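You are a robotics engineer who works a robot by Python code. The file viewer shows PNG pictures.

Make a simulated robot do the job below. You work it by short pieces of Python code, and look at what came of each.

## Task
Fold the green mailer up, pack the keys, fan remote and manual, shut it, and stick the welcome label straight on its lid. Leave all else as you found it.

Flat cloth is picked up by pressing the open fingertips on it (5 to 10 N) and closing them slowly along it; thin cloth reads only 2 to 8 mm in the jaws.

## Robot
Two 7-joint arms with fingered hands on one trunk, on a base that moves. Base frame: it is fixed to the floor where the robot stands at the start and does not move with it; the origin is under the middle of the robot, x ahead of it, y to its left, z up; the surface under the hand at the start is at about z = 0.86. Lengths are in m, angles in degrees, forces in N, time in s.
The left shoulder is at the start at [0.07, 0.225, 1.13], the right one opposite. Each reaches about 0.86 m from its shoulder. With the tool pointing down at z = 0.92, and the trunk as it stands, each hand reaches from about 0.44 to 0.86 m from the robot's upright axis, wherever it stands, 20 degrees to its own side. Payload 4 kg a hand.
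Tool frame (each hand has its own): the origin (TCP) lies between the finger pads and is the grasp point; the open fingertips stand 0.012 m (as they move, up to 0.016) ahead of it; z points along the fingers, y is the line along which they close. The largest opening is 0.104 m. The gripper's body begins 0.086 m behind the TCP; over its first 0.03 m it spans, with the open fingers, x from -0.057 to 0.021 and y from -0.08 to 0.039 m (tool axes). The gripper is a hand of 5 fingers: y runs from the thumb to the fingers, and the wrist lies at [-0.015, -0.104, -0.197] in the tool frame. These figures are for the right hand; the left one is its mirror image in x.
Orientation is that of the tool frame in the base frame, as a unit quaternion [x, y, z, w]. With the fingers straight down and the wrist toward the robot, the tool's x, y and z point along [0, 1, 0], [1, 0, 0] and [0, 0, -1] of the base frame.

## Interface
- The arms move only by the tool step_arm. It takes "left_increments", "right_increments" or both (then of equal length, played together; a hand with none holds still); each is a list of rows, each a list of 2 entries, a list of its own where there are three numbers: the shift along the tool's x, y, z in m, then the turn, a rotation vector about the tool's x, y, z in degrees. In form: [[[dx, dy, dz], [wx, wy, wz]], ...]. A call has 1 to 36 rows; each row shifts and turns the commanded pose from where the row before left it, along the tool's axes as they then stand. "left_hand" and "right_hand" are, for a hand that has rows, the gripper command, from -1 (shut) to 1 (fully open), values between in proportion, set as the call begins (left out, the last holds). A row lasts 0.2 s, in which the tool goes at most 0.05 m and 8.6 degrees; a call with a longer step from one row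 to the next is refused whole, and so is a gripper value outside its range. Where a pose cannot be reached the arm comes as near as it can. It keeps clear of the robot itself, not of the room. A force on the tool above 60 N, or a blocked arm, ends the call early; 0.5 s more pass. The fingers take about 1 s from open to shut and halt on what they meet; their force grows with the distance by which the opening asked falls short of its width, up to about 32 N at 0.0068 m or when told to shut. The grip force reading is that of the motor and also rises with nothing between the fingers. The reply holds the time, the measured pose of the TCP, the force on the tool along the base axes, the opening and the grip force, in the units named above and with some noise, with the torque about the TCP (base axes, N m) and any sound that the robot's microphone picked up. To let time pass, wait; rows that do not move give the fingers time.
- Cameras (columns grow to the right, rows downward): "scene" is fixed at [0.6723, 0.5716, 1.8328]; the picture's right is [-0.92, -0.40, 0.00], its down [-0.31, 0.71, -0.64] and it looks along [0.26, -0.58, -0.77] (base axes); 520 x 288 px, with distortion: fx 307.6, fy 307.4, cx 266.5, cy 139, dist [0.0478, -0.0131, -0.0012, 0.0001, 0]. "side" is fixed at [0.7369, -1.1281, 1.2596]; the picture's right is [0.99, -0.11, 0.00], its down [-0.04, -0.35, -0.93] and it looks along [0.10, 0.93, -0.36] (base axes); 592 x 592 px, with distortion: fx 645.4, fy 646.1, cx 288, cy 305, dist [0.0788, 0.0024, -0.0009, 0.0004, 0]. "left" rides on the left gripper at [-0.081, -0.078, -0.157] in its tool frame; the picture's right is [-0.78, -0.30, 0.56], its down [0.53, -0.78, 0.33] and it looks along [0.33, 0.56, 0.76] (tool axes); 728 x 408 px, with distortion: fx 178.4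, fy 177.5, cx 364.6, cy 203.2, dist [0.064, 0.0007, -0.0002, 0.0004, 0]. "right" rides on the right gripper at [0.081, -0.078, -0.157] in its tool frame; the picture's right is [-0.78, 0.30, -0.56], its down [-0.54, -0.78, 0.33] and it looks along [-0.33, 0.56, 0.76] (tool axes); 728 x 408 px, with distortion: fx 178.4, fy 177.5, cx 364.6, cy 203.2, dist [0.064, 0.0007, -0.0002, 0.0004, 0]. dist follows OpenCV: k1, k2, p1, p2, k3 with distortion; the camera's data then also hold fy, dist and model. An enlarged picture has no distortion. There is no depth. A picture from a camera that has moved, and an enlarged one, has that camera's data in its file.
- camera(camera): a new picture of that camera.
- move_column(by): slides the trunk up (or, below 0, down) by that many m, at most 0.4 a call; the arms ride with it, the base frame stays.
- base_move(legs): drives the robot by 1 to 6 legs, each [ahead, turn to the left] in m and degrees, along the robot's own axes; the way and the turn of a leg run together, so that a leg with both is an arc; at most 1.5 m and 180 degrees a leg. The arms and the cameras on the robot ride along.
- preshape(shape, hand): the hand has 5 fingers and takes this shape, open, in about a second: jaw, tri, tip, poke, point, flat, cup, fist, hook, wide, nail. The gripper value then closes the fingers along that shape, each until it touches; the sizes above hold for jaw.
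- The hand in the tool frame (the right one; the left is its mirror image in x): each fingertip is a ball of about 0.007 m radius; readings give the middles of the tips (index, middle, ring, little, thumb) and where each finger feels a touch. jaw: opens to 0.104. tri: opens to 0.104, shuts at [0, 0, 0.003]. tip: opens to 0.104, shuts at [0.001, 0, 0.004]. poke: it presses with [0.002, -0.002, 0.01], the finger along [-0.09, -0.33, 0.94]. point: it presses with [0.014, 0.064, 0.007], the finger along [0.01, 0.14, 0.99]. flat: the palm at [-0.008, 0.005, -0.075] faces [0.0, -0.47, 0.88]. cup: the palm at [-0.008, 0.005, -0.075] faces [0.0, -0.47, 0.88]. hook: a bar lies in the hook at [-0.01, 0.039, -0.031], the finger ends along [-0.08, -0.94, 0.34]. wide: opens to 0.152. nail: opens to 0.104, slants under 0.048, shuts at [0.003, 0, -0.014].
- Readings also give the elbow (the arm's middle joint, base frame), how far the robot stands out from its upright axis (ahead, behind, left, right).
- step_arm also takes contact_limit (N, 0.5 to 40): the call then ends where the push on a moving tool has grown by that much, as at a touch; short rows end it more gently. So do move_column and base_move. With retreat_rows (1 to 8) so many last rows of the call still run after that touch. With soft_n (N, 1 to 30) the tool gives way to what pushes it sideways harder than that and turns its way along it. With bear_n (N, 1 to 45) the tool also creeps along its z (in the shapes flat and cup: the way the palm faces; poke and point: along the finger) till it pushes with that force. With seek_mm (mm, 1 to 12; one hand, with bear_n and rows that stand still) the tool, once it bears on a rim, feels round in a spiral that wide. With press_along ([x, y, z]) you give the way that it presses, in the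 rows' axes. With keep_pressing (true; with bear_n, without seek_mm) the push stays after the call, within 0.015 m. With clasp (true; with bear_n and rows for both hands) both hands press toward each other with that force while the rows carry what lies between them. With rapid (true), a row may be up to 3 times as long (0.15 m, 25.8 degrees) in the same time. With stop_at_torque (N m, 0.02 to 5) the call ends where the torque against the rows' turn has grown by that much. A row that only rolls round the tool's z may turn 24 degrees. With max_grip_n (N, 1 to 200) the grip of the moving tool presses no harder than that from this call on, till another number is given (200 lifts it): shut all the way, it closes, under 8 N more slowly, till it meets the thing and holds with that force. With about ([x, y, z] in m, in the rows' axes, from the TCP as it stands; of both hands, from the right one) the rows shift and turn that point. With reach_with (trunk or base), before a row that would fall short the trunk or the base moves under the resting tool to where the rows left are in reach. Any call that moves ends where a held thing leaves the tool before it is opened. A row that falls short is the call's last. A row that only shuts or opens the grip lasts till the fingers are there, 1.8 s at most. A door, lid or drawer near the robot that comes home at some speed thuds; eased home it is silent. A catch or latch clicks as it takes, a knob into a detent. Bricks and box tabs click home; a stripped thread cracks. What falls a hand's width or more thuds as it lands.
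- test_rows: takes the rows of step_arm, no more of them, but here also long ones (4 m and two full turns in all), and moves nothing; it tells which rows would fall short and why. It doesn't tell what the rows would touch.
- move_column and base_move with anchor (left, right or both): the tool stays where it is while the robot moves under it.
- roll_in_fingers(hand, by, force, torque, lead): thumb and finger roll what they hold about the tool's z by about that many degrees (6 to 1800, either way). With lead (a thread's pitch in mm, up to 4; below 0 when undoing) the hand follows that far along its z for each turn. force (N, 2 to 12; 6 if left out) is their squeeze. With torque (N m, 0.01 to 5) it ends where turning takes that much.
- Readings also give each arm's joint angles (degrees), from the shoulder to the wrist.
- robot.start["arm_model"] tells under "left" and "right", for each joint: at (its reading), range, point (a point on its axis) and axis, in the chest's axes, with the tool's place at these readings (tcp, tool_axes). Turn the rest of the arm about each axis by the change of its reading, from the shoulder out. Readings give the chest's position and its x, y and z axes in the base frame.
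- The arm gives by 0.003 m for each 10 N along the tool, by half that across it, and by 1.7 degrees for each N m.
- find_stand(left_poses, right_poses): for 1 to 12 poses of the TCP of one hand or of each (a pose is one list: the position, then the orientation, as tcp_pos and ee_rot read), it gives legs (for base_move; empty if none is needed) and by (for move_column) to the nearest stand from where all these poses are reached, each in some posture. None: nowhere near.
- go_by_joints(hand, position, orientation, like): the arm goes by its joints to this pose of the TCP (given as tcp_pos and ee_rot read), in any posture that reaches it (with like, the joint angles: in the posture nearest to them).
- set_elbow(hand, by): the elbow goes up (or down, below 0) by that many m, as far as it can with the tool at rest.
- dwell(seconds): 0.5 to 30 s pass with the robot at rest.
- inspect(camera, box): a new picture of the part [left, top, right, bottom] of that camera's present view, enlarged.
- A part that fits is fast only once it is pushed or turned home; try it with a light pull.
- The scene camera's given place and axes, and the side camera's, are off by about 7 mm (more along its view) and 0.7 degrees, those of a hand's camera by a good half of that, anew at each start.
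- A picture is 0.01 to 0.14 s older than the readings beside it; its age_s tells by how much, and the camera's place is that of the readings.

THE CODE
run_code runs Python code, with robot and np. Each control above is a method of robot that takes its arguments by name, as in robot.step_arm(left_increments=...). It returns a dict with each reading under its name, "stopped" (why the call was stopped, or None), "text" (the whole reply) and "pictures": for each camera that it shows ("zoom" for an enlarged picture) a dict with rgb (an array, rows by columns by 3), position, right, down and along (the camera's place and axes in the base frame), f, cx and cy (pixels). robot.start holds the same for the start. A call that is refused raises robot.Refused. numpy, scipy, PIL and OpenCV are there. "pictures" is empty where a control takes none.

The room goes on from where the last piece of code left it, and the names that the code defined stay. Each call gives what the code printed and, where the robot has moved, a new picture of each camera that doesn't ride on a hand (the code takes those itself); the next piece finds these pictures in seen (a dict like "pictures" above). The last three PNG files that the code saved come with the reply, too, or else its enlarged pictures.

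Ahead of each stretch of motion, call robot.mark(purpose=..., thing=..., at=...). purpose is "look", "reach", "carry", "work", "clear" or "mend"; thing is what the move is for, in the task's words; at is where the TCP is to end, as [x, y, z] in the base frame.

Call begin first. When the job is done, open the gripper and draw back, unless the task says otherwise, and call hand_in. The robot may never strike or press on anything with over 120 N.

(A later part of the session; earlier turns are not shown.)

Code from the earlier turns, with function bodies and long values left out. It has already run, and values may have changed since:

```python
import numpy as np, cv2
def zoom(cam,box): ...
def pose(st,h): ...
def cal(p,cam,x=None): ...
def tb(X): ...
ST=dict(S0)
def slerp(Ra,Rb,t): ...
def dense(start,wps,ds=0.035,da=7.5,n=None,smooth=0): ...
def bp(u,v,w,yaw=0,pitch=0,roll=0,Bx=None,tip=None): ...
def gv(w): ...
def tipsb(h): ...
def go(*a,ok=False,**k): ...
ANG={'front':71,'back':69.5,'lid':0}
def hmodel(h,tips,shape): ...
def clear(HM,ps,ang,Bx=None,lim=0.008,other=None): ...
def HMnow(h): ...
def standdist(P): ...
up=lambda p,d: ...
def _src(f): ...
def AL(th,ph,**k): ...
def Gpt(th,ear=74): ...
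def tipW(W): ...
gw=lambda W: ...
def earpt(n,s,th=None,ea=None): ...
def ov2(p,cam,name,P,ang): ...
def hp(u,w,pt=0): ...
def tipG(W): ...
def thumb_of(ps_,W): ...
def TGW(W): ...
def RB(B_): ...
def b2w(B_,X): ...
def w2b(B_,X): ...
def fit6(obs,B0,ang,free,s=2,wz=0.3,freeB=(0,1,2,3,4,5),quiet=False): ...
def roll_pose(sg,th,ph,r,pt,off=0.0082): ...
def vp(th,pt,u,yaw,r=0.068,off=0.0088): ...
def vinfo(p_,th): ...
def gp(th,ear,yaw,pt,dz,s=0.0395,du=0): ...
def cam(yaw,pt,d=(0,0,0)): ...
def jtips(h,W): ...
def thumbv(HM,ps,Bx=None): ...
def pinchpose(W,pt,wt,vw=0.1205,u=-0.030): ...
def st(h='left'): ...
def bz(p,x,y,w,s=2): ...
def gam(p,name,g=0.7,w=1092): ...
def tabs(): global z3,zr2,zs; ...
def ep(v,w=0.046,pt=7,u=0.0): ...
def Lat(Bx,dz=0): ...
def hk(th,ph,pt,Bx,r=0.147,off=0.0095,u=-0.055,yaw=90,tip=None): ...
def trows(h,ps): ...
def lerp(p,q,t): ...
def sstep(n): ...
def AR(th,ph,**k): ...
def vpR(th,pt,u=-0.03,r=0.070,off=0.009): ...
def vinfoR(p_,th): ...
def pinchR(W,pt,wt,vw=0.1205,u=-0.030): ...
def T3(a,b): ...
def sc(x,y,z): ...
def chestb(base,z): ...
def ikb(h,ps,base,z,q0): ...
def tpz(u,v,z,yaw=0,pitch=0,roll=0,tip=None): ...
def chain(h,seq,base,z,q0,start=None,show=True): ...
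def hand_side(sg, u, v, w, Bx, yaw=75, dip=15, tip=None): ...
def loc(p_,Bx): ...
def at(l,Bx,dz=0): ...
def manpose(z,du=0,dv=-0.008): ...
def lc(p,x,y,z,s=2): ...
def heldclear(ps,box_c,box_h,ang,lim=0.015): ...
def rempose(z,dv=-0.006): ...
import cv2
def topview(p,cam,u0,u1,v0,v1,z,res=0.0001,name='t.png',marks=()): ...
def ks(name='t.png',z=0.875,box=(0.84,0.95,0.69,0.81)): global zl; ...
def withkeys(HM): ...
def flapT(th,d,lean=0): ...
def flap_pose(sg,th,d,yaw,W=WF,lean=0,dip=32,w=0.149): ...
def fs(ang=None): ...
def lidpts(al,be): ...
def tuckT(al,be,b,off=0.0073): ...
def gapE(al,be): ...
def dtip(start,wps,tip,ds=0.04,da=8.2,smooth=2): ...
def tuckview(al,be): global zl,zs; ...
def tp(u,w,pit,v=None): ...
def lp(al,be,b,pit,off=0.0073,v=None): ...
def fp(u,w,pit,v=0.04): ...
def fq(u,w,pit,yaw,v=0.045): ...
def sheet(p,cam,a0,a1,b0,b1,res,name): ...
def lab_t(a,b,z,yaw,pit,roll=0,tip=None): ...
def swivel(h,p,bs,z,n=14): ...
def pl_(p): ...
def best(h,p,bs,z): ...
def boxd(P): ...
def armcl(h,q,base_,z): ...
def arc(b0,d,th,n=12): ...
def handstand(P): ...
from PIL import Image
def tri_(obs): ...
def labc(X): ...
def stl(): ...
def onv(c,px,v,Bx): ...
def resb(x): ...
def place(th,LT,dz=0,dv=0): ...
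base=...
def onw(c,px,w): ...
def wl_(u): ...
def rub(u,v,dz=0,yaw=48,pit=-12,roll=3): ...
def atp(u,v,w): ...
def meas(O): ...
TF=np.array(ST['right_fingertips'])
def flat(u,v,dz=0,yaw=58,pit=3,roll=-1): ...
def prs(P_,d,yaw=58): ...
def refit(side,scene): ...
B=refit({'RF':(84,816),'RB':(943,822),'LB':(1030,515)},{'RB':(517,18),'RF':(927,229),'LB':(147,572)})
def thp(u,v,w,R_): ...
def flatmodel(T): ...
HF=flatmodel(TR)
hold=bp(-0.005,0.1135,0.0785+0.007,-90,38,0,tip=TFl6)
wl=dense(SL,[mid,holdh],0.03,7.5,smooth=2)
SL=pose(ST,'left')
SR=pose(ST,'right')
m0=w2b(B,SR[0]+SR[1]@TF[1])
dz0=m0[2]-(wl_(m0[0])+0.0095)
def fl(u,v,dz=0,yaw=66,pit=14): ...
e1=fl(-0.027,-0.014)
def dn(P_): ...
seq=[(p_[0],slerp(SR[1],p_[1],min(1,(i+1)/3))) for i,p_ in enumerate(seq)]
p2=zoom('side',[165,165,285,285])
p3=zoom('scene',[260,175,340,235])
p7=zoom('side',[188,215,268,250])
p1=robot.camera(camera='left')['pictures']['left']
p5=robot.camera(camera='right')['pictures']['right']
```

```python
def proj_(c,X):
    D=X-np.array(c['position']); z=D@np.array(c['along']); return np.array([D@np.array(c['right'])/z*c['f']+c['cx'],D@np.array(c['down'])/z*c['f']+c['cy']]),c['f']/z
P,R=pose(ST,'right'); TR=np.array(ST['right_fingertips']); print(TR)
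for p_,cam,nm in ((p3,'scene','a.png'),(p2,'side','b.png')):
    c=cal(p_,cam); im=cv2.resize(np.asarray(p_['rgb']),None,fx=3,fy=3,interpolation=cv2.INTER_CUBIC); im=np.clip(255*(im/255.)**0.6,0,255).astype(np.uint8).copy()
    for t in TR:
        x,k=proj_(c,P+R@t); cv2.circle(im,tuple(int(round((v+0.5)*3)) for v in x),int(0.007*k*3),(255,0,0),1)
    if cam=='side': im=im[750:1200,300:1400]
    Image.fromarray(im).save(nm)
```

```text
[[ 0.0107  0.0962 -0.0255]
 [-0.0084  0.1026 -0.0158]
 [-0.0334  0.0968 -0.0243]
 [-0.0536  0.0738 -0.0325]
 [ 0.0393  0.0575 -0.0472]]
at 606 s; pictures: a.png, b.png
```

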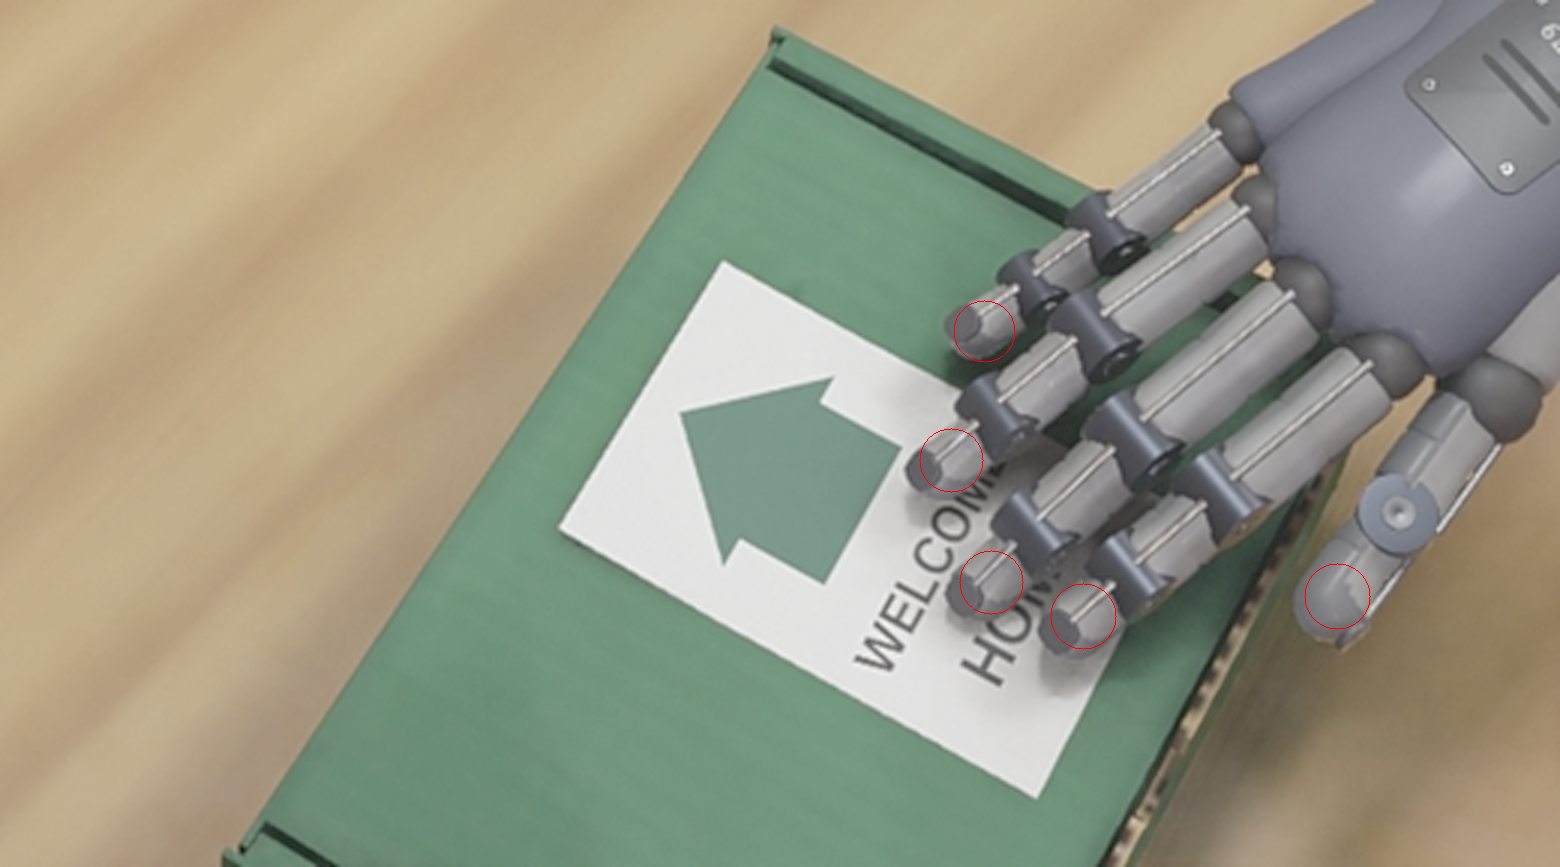

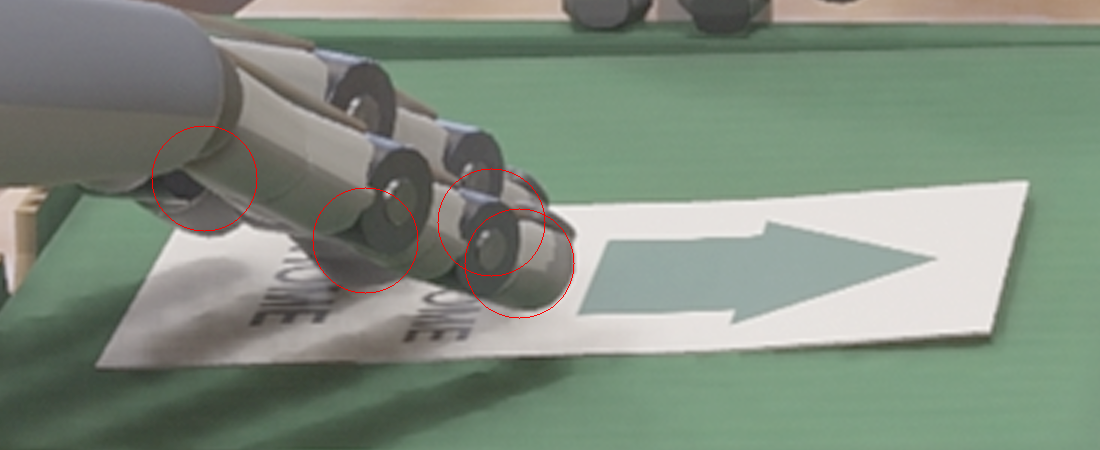

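```python
TM=np.array([-0.0095,0.104,-0.017]); SR=pose(ST,'right'); m0=w2b(B,SR[0]+SR[1]@TM); dz0=m0[2]-0.028*m0[0]; print(m0.round(4))
def rp(u,v0,yaw=58,pit=3,roll=2): return bp(u,v0+0.025*u-0.0025,dz0+0.028*u,yaw,pit,roll,tip=TM)
P_=rp(-0.056,0.0); print([w2b(B,P_[0]+P_[1]@t).round(4).tolist() for t in TF])
P_=rp(0.056,0.014); print(clear(HF,P_,ANG,lim=0.01,other=(HMnow('left'),pose(ST,'left'))))
wps=[rp(-0.054,-0.018),rp(-0.054,0.014),rp(0.056,0.014)]
robot.mark(purpose='work',thing='welcome label',at=wps[-1][0].round(3).tolist())
r=go(right=wps,ds=0.011,da=5,quiet=True,ok=True,bear_n=11,press_along=dn(wps[0])); fs(); print(tipsb('right').round(4))
p2=zoom('side',[165,165,285,285]); gam(p2,'b.png',0.6,1184)
p3=zoom('scene',[260,175,340,235]); gam(p3,'c.png',0.6,1040)
p7=zoom('side',[188,215,268,250]); gam(p7,'a.png',0.6,1400)
```

```text
[-0.027  -0.0182  0.081 ]
[[-0.078, -0.0, 0.0876], [-0.0537, -0.0035, 0.0827], [-0.0407, -0.0224, 0.0866], [-0.0334, -0.0551, 0.0932], [-0.122, -0.0194, 0.1096]]
middle-lid:-5 ring-lid:2 ring-back:3 index-lid:5 little-lid:10
None None FL [ 2.1 -1.2 26.2] FR [-7.3  0.8 11.6]
L [[-0.0062, 0.0334, 0.0087], [0.01, 0.0377, 0.0114], None, None, None] R [None, [-0.0137, 0.1043, -0.0162], [-0.0314, 0.0958, -0.0177], None, None]
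   W 0.0611 g 0.0 fing [-0.005   0.1158  0.0836] thumb [-0.0067  0.1744  0.0345] tips y [ 0.037   0.0382  0.0382  0.0388 -0.0389]
   W 0.0002 g 0.0 fing [0.0376 0.0231 0.0829] thumb [-0.0186  0.0028  0.1062] tips y [0.0965 0.1059 0.0977 0.0738 0.0575]
[[ 0.025   0.0247  0.0852]
 [ 0.0502  0.0215  0.0807]
 [ 0.0645  0.0036  0.0841]
 [ 0.0704 -0.0279  0.0905]
 [-0.0186  0.0028  0.1062]]
at 610 s; pictures: scene, side, b.png, c.png, a.png
```

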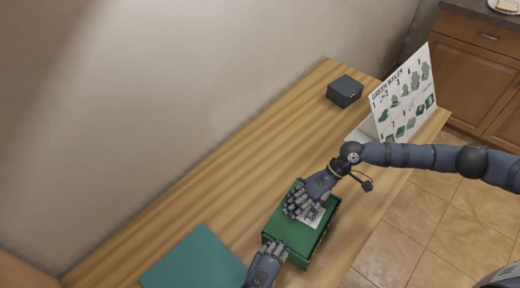

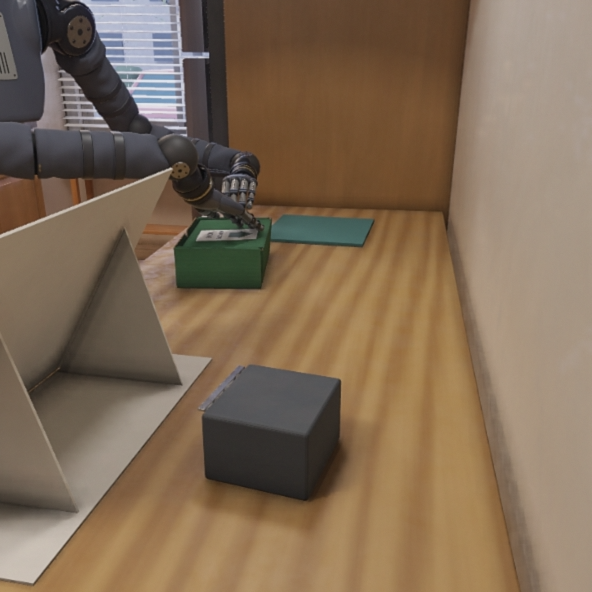

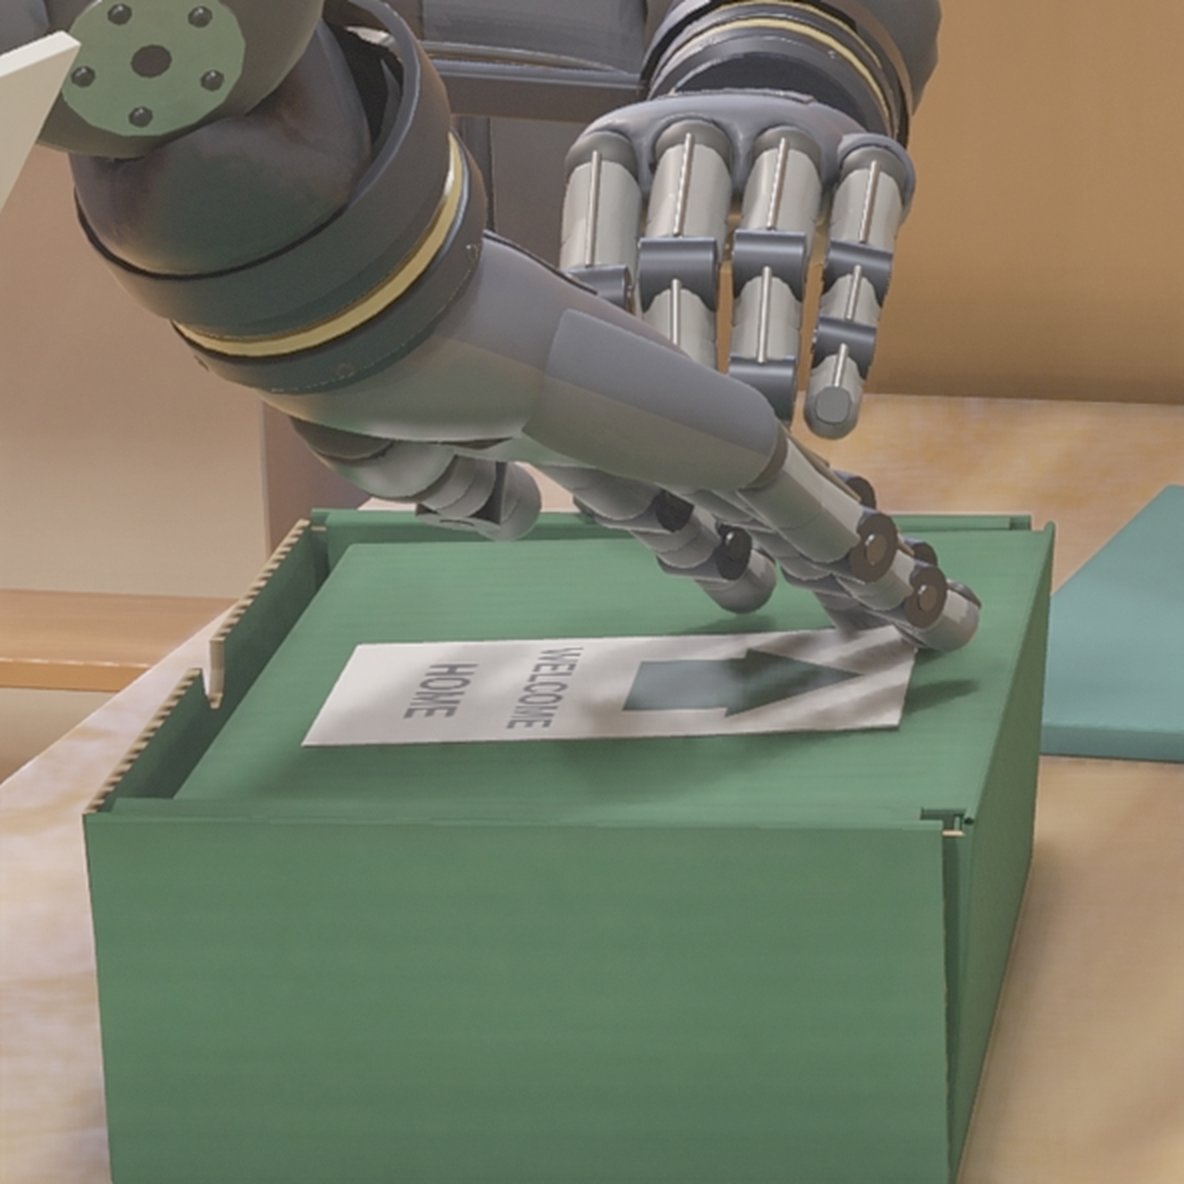

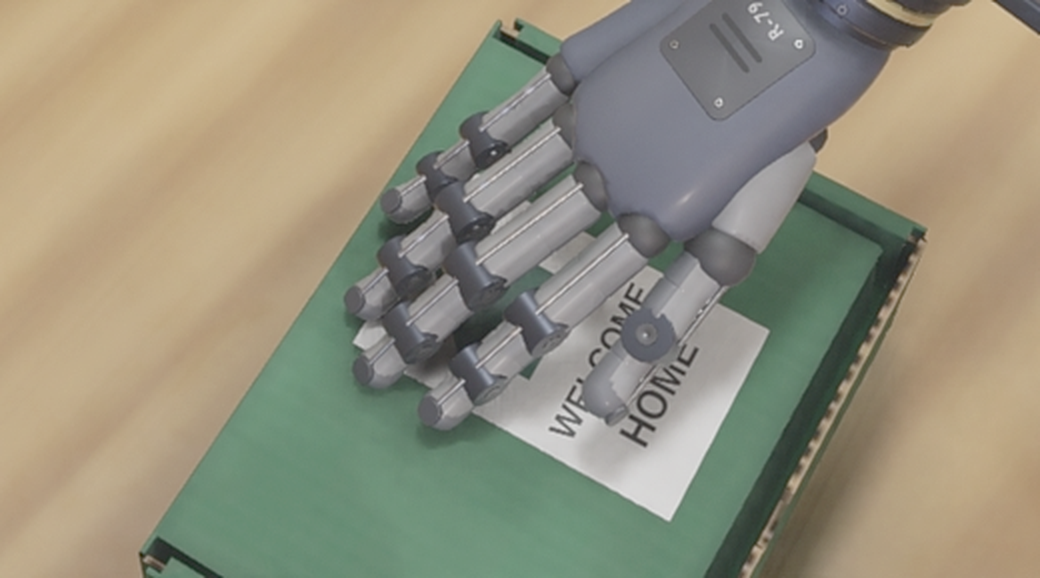

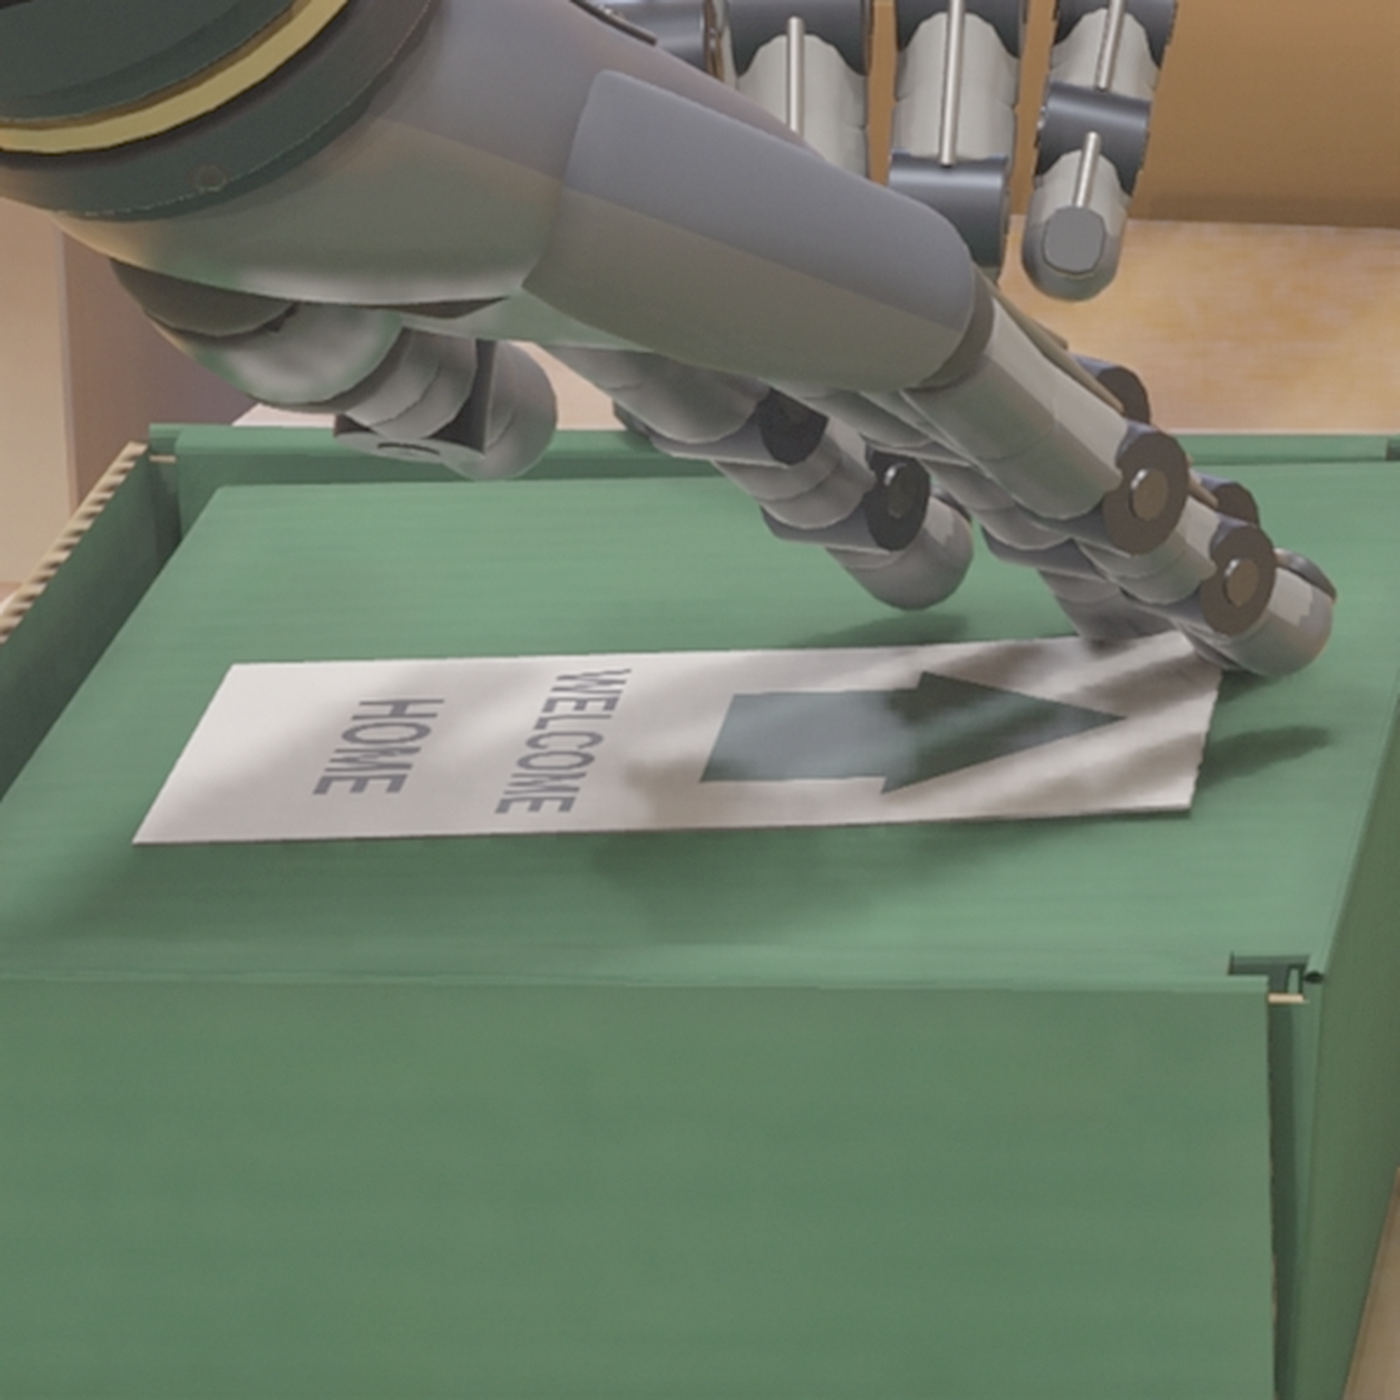

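```python
TM=np.array([-0.011,0.105,-0.019]); SR=pose(ST,'right'); S0=up(SR,[0.005,0,0]); m0=w2b(B,S0[0]+S0[1]@TM); dz0=m0[2]-0.028*m0[0]; print(m0.round(4))
def rp(u,v0): return (b2w(B,[u,v0+0.025*u-0.0025,dz0+0.028*u])-SR[1]@TM,SR[1])
us=np.linspace(0.056,-0.055,8); VL,VR=0.018,-0.059; W=[]
for i,u in enumerate(us):
    a,b=(VL,VR) if i%2==0 else (VR,VL)
    if i: W.append(rp(u,a))
    W.append(rp(u,b))
robot.mark(purpose='work',thing='welcome label',at=W[-1][0].round(3).tolist())
r=go(right=W[:6],ds=0.016,quiet=True,ok=True,bear_n=10,press_along=dn(SR),start={'right':S0}); fs(); print(tipsb('right').round(4),w2b(B,W[5][0]+W[5][1]@TM).round(4))
p2=zoom('side',[165,165,285,285]); gam(p2,'b.png',0.6,1184)
p3=zoom('scene',[260,175,340,235]); gam(p3,'c.png',0.6,1040)
```

```text
[0.054  0.0212 0.0802]
None None FL [-1.  -1.6 27.9] FR [3.  2.8 7.5]
L [[-0.0058, 0.0335, 0.0075], [0.01, 0.0366, 0.0127], None, None, None] R [None, [-0.0154, 0.106, -0.0162], None, None, None]
   W 0.0621 g 0.0 fing [-0.0046  0.1156  0.0835] thumb [-0.0063  0.1741  0.0342] tips y [ 0.037   0.0382  0.0382  0.0388 -0.0389]
   W 0.0002 g 0.0 fing [-0.0025 -0.0627  0.0816] thumb [-0.0595 -0.0801  0.1059] tips y [0.0965 0.105  0.0977 0.073  0.0575]
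[[-0.0157 -0.0597  0.0839]
 [ 0.0107 -0.0656  0.0793]
 [ 0.0232 -0.0819  0.0825]
 [ 0.0283 -0.1144  0.0901]
 [-0.0595 -0.0801  0.1059]] [ 0.0084 -0.0613  0.0789]
at 615 s; pictures: scene, side, b.png, c.png
```

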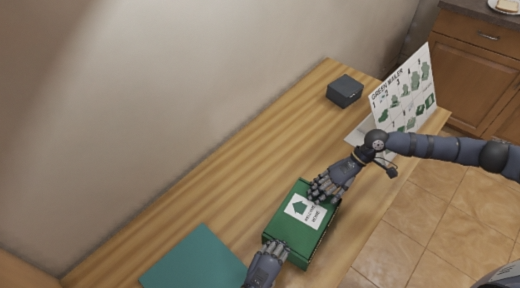

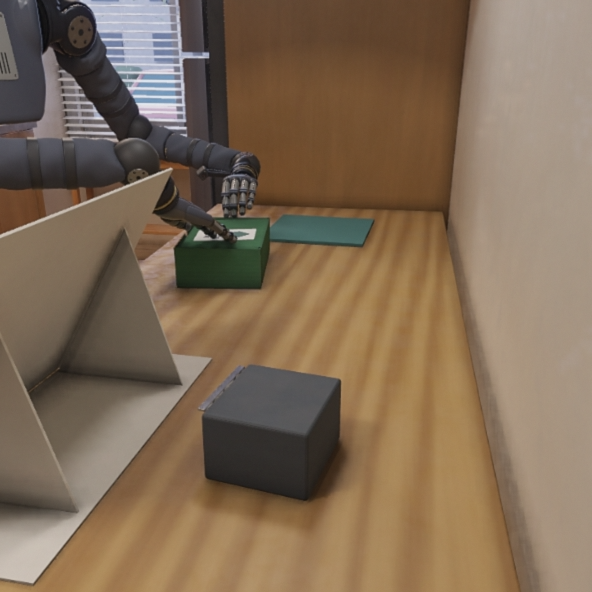

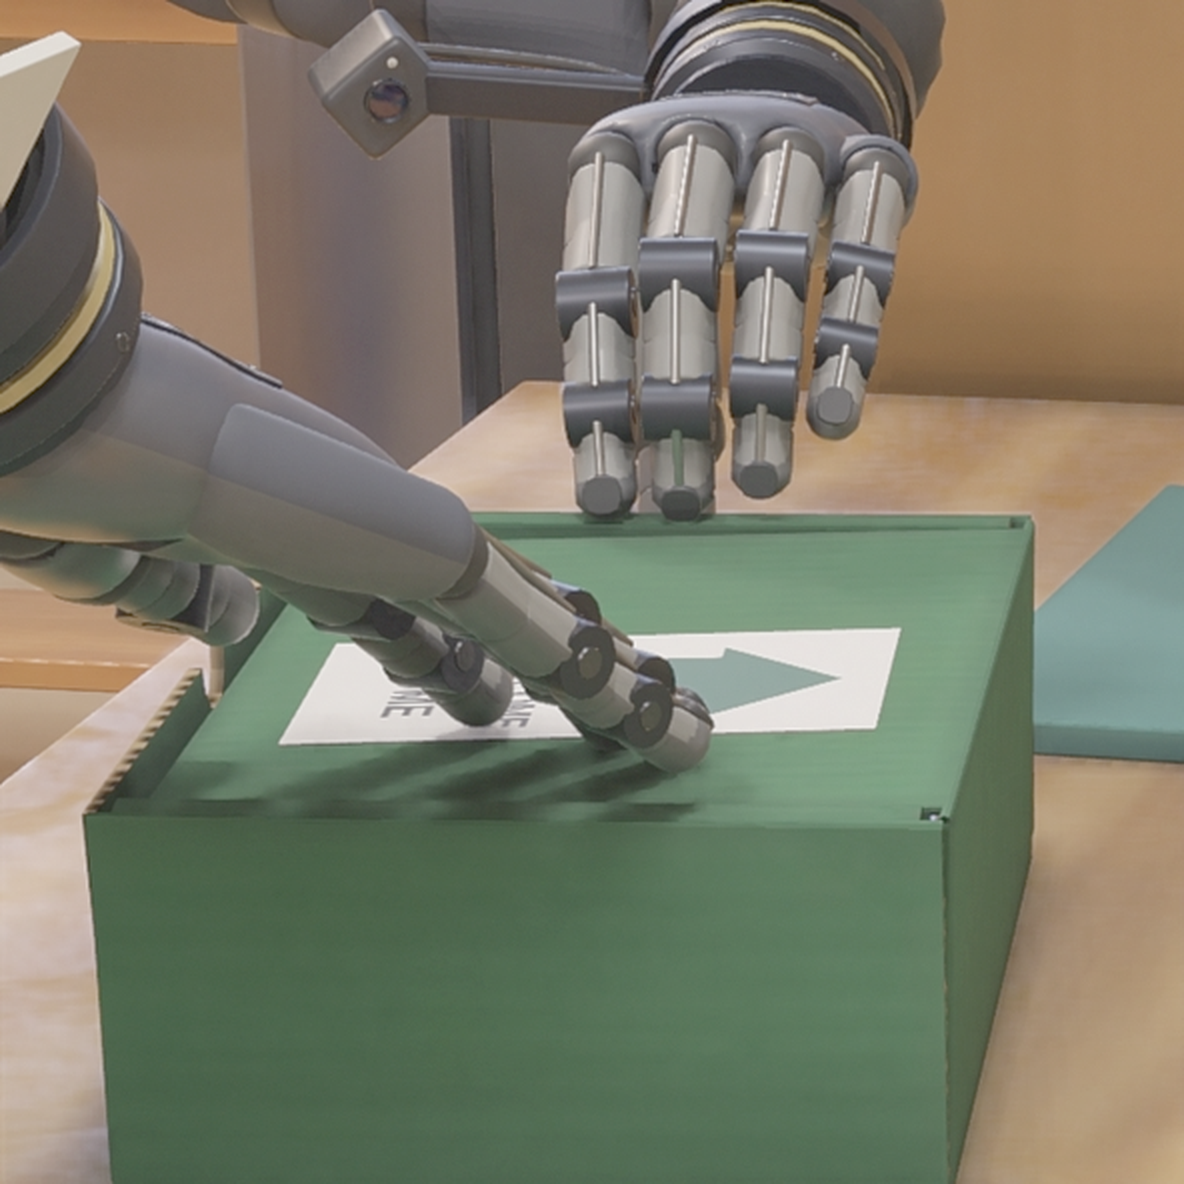

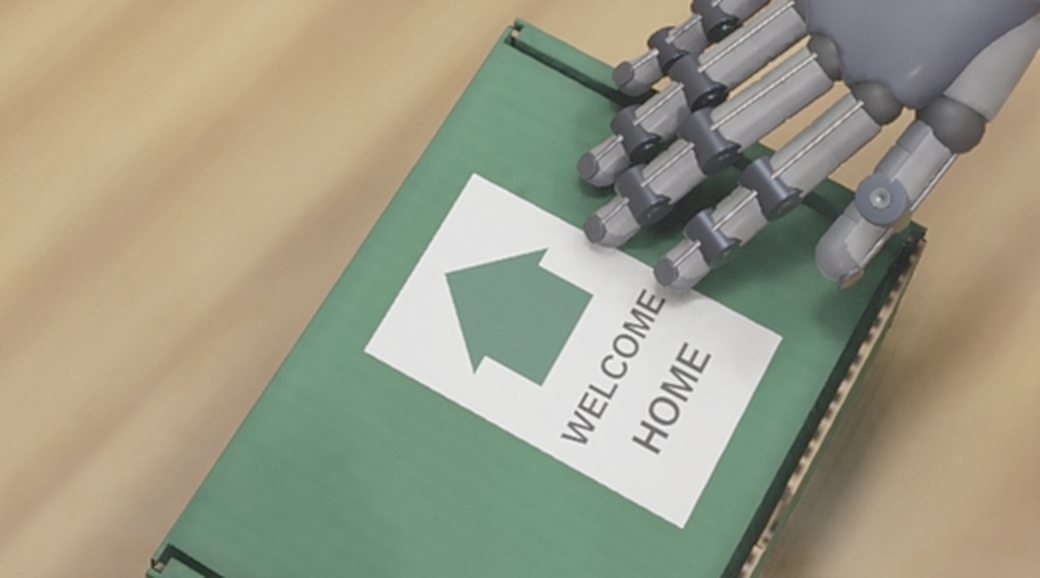

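```python
W2=[up(w,[0,0.006,0]) for w in W[6:]]
r=go(right=W2,ds=0.016,quiet=True,ok=True,bear_n=10,press_along=dn(SR),start={'right':W[5]}); fs(); print(tipsb('right').round(4),w2b(B,W2[-1][0]+W2[-1][1]@TM).round(4))
p2=zoom('side',[165,165,285,285]); gam(p2,'b.png',0.6,1184)
p3=zoom('scene',[260,175,340,235]); gam(p3,'c.png',0.6,1040)
p7=zoom('side',[188,215,268,250]); gam(p7,'a.png',0.6,1400)
```

```text
None None FL [ 1.7  0.4 27.9] FR [ 1.8 -5.6 12.2]
L [[-0.0056, 0.0338, 0.0085], [0.0088, 0.037, 0.0118], None, None, None] R [None, [-0.0157, 0.1042, -0.0138], None, None, None]
   W 0.0605 g 0.0 fing [-0.0051  0.1156  0.083 ] thumb [-0.0064  0.1739  0.0348] tips y [ 0.037   0.0365  0.0382  0.0388 -0.0389]
   W 0.0002 g 0.2 fing [-0.0599  0.0141  0.0816] thumb [-0.1187 -0.0022  0.1049] tips y [0.0971 0.1046 0.097  0.0737 0.0575]
[[-0.0739  0.0182  0.0852]
 [-0.0458  0.0099  0.078 ]
 [-0.0356 -0.0059  0.083 ]
 [-0.0313 -0.0368  0.0893]
 [-0.1187 -0.0022  0.1049]] [-0.055   0.0201  0.0772]
at 621 s; pictures: scene, side, b.png, c.png, a.png
```

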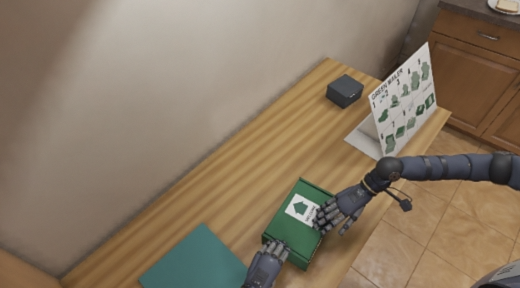

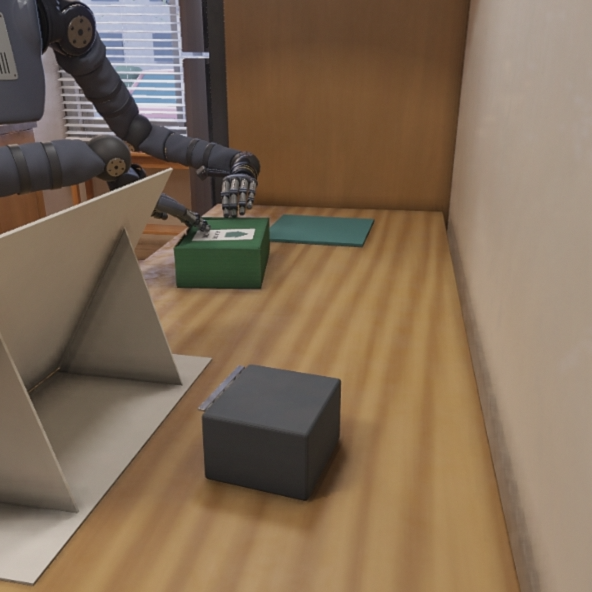

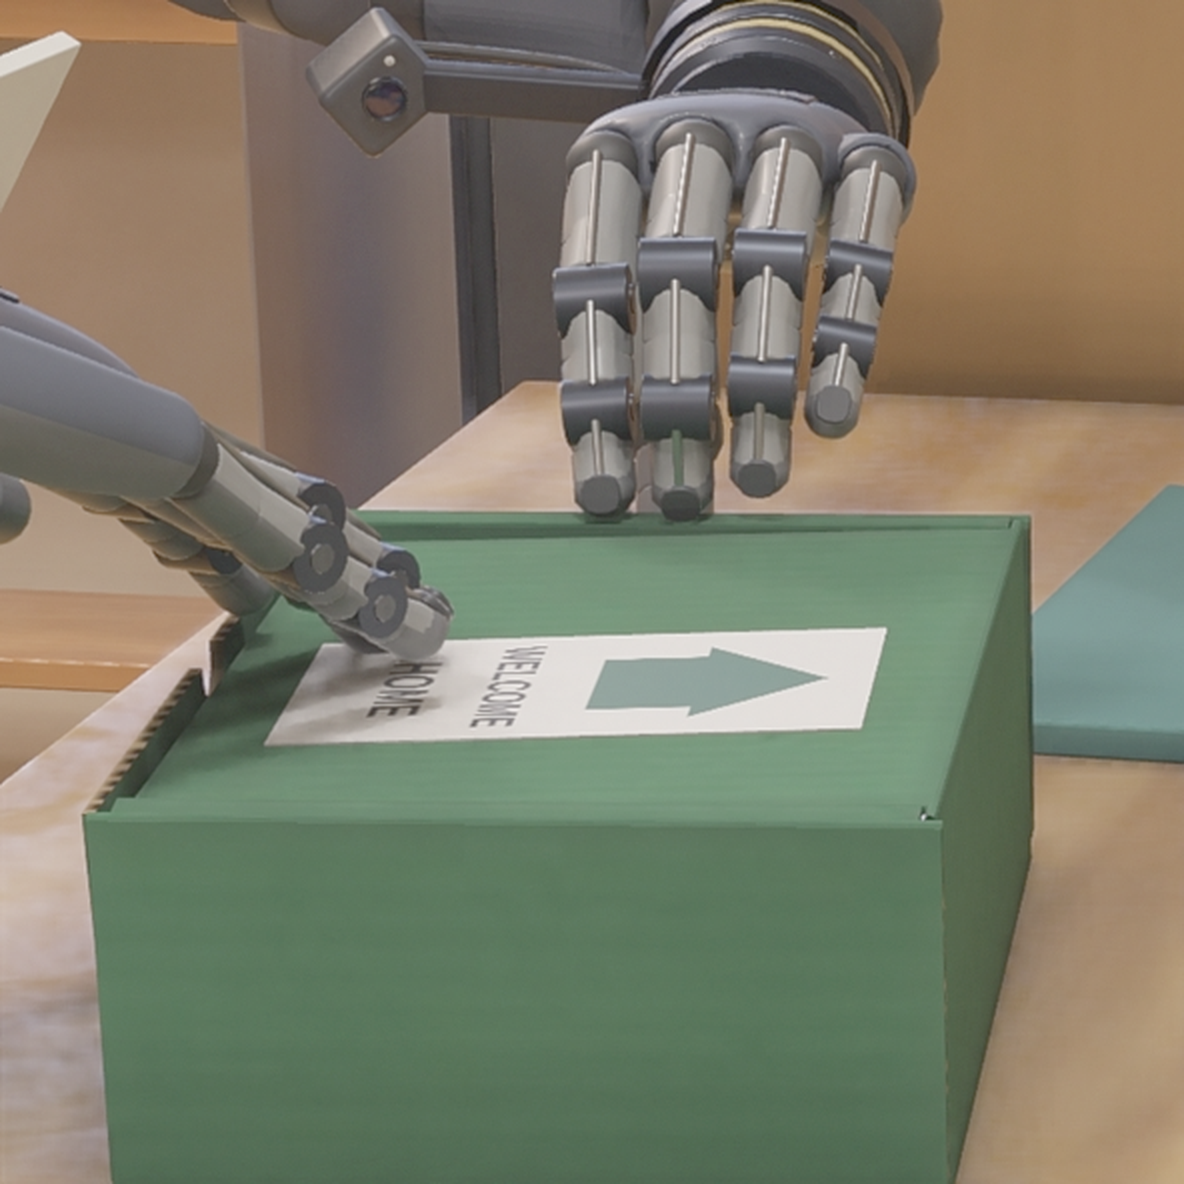

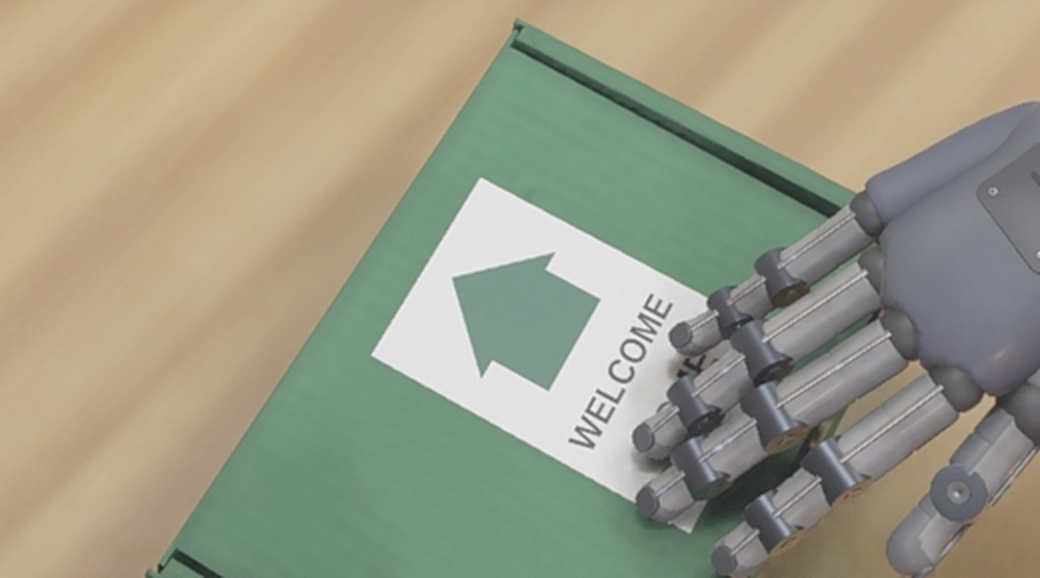

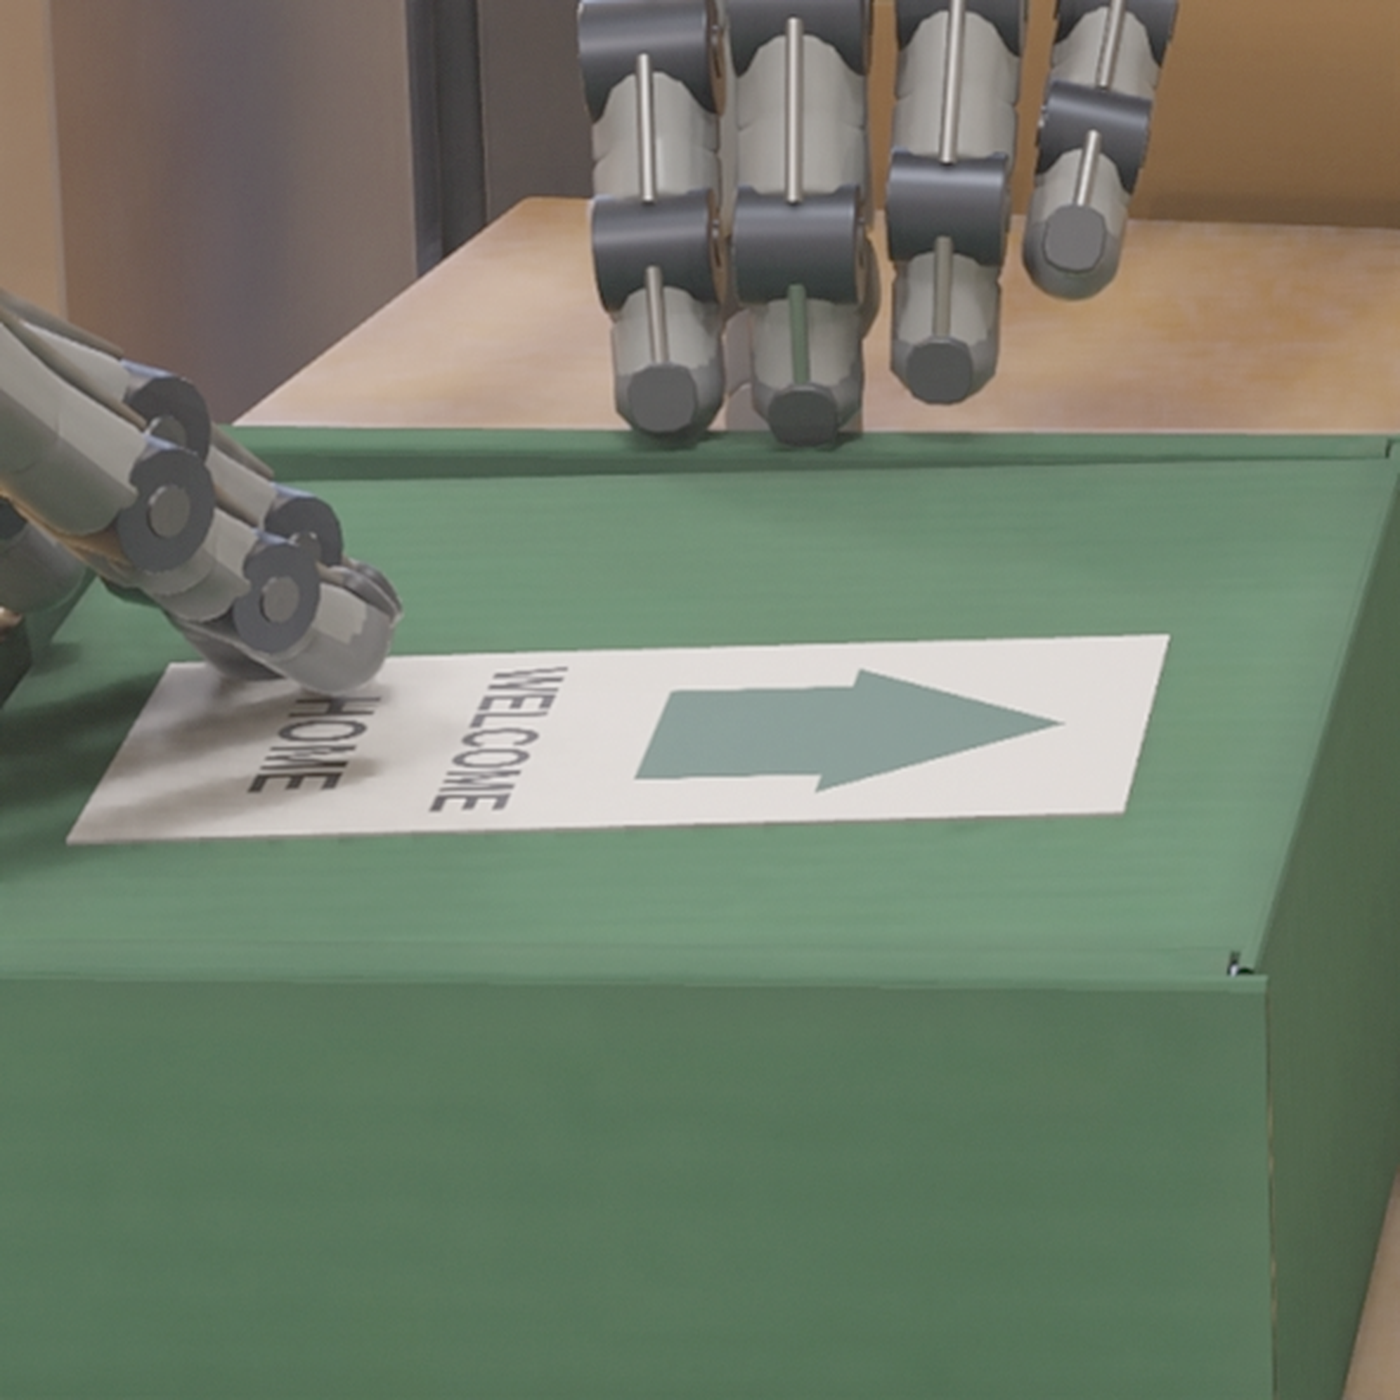

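```python
a=up(W2[-1],[-0.007,-0.002,0]); b=up(W2[-1],[-0.005,-0.076,0])
r=go(right=[a,b],ds=0.014,quiet=True,ok=True,bear_n=9,press_along=dn(SR),start={'right':W2[-1]}); fs(); print(tipsb('right').round(4))
p2=zoom('side',[165,165,285,285]); gam(p2,'b.png',0.6,1184)
SL=pose(ST,'left'); SR=pose(ST,'right')
endL=tpz(0.55,0.50,1.08,-62,30); endR=tpz(0.50,0.11,1.07,45,5)
l1=up(SL,[0,0.004,0.045]); r1=up(SR,[0,0.0,0.04])
wl=dense(l1,[(up(SL,[-0.02,0.01,0.11])[0],slerp(SL[1],endL[1],0.3)),endL],0.035,7,smooth=2); wr=dense(r1,[(up(SR,[-0.03,-0.01,0.09])[0],slerp(SR[1],endR[1],0.4)),endR],n=len(wl),smooth=2)
HO=hmodel('left',jtips('left',0.104),'jaw'); qa=np.array(ST['left_joint angles'],float); qb=np.array(ST['right_joint angles'],float)
for x_,y_ in zip([l1]+wl,[r1]+wr):
    qa,e,m,el=ikb('left',x_,base,1.31,qa); qb,e2,m2,el2=ikb('right',y_,base,1.31,qb)
    print(round(m),round(m2),tb(el).round(2),np.round(armcl('right',qb,base,1.31),2),(standdist(y_[0]+HF[1]@y_[1].T)-HF[2]).min().round(3),clear(HO,x_,ANG,lim=0.015),'|',clear(HF,y_,ANG,lim=0.015))
rt=go(left=[l1]+wl,right=[r1]+wr,ds=0.049,test=True)
```

```text
None None FL [ 1.3 -3.5 28. ] FR [-1.3  4.2  7.5]
L [[-0.0067, 0.0345, 0.0077], [0.0094, 0.0374, 0.0126], None, None, None] R [None, [-0.008, 0.1071, -0.016], [-0.0336, 0.0974, -0.0177], None, None]
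   W 0.0603 g 0.0 fing [-0.006   0.1159  0.0833] thumb [-0.0079  0.1735  0.0349] tips y [ 0.0361  0.0365  0.0382  0.0388 -0.0389]
   W 0.0002 g 0.0 fing [-0.0753 -0.0483  0.0813] thumb [-0.1299 -0.0703  0.1036] tips y [0.098  0.1079 0.0986 0.0737 0.0575]
[[-0.086  -0.0479  0.0835]
 [-0.0645 -0.0488  0.079 ]
 [-0.0482 -0.0692  0.0801]
 [-0.0417 -0.1023  0.0873]
 [-0.1299 -0.0703  0.1036]]
38 48 [0.35 0.76 1.09] [0.21 0.23 0.17] 0.174  | 
36 40 [0.33 0.77 1.11] [0.24 0.25 0.19] 0.198  | 
29 32 [0.31 0.79 1.12] [0.27 0.28 0.22] 0.217  | 
20 26 [0.27 0.78 1.12] [0.3  0.3  0.24] 0.225  | 
11 20 [0.22 0.74 1.09] [0.34 0.33 0.27] 0.226  | 
3 15 [0.19 0.7  1.07] [0.37 0.35 0.3 ] 0.222  | 
6 rows: every row is in reach
at 623 s; pictures: scene, side, b.png
```

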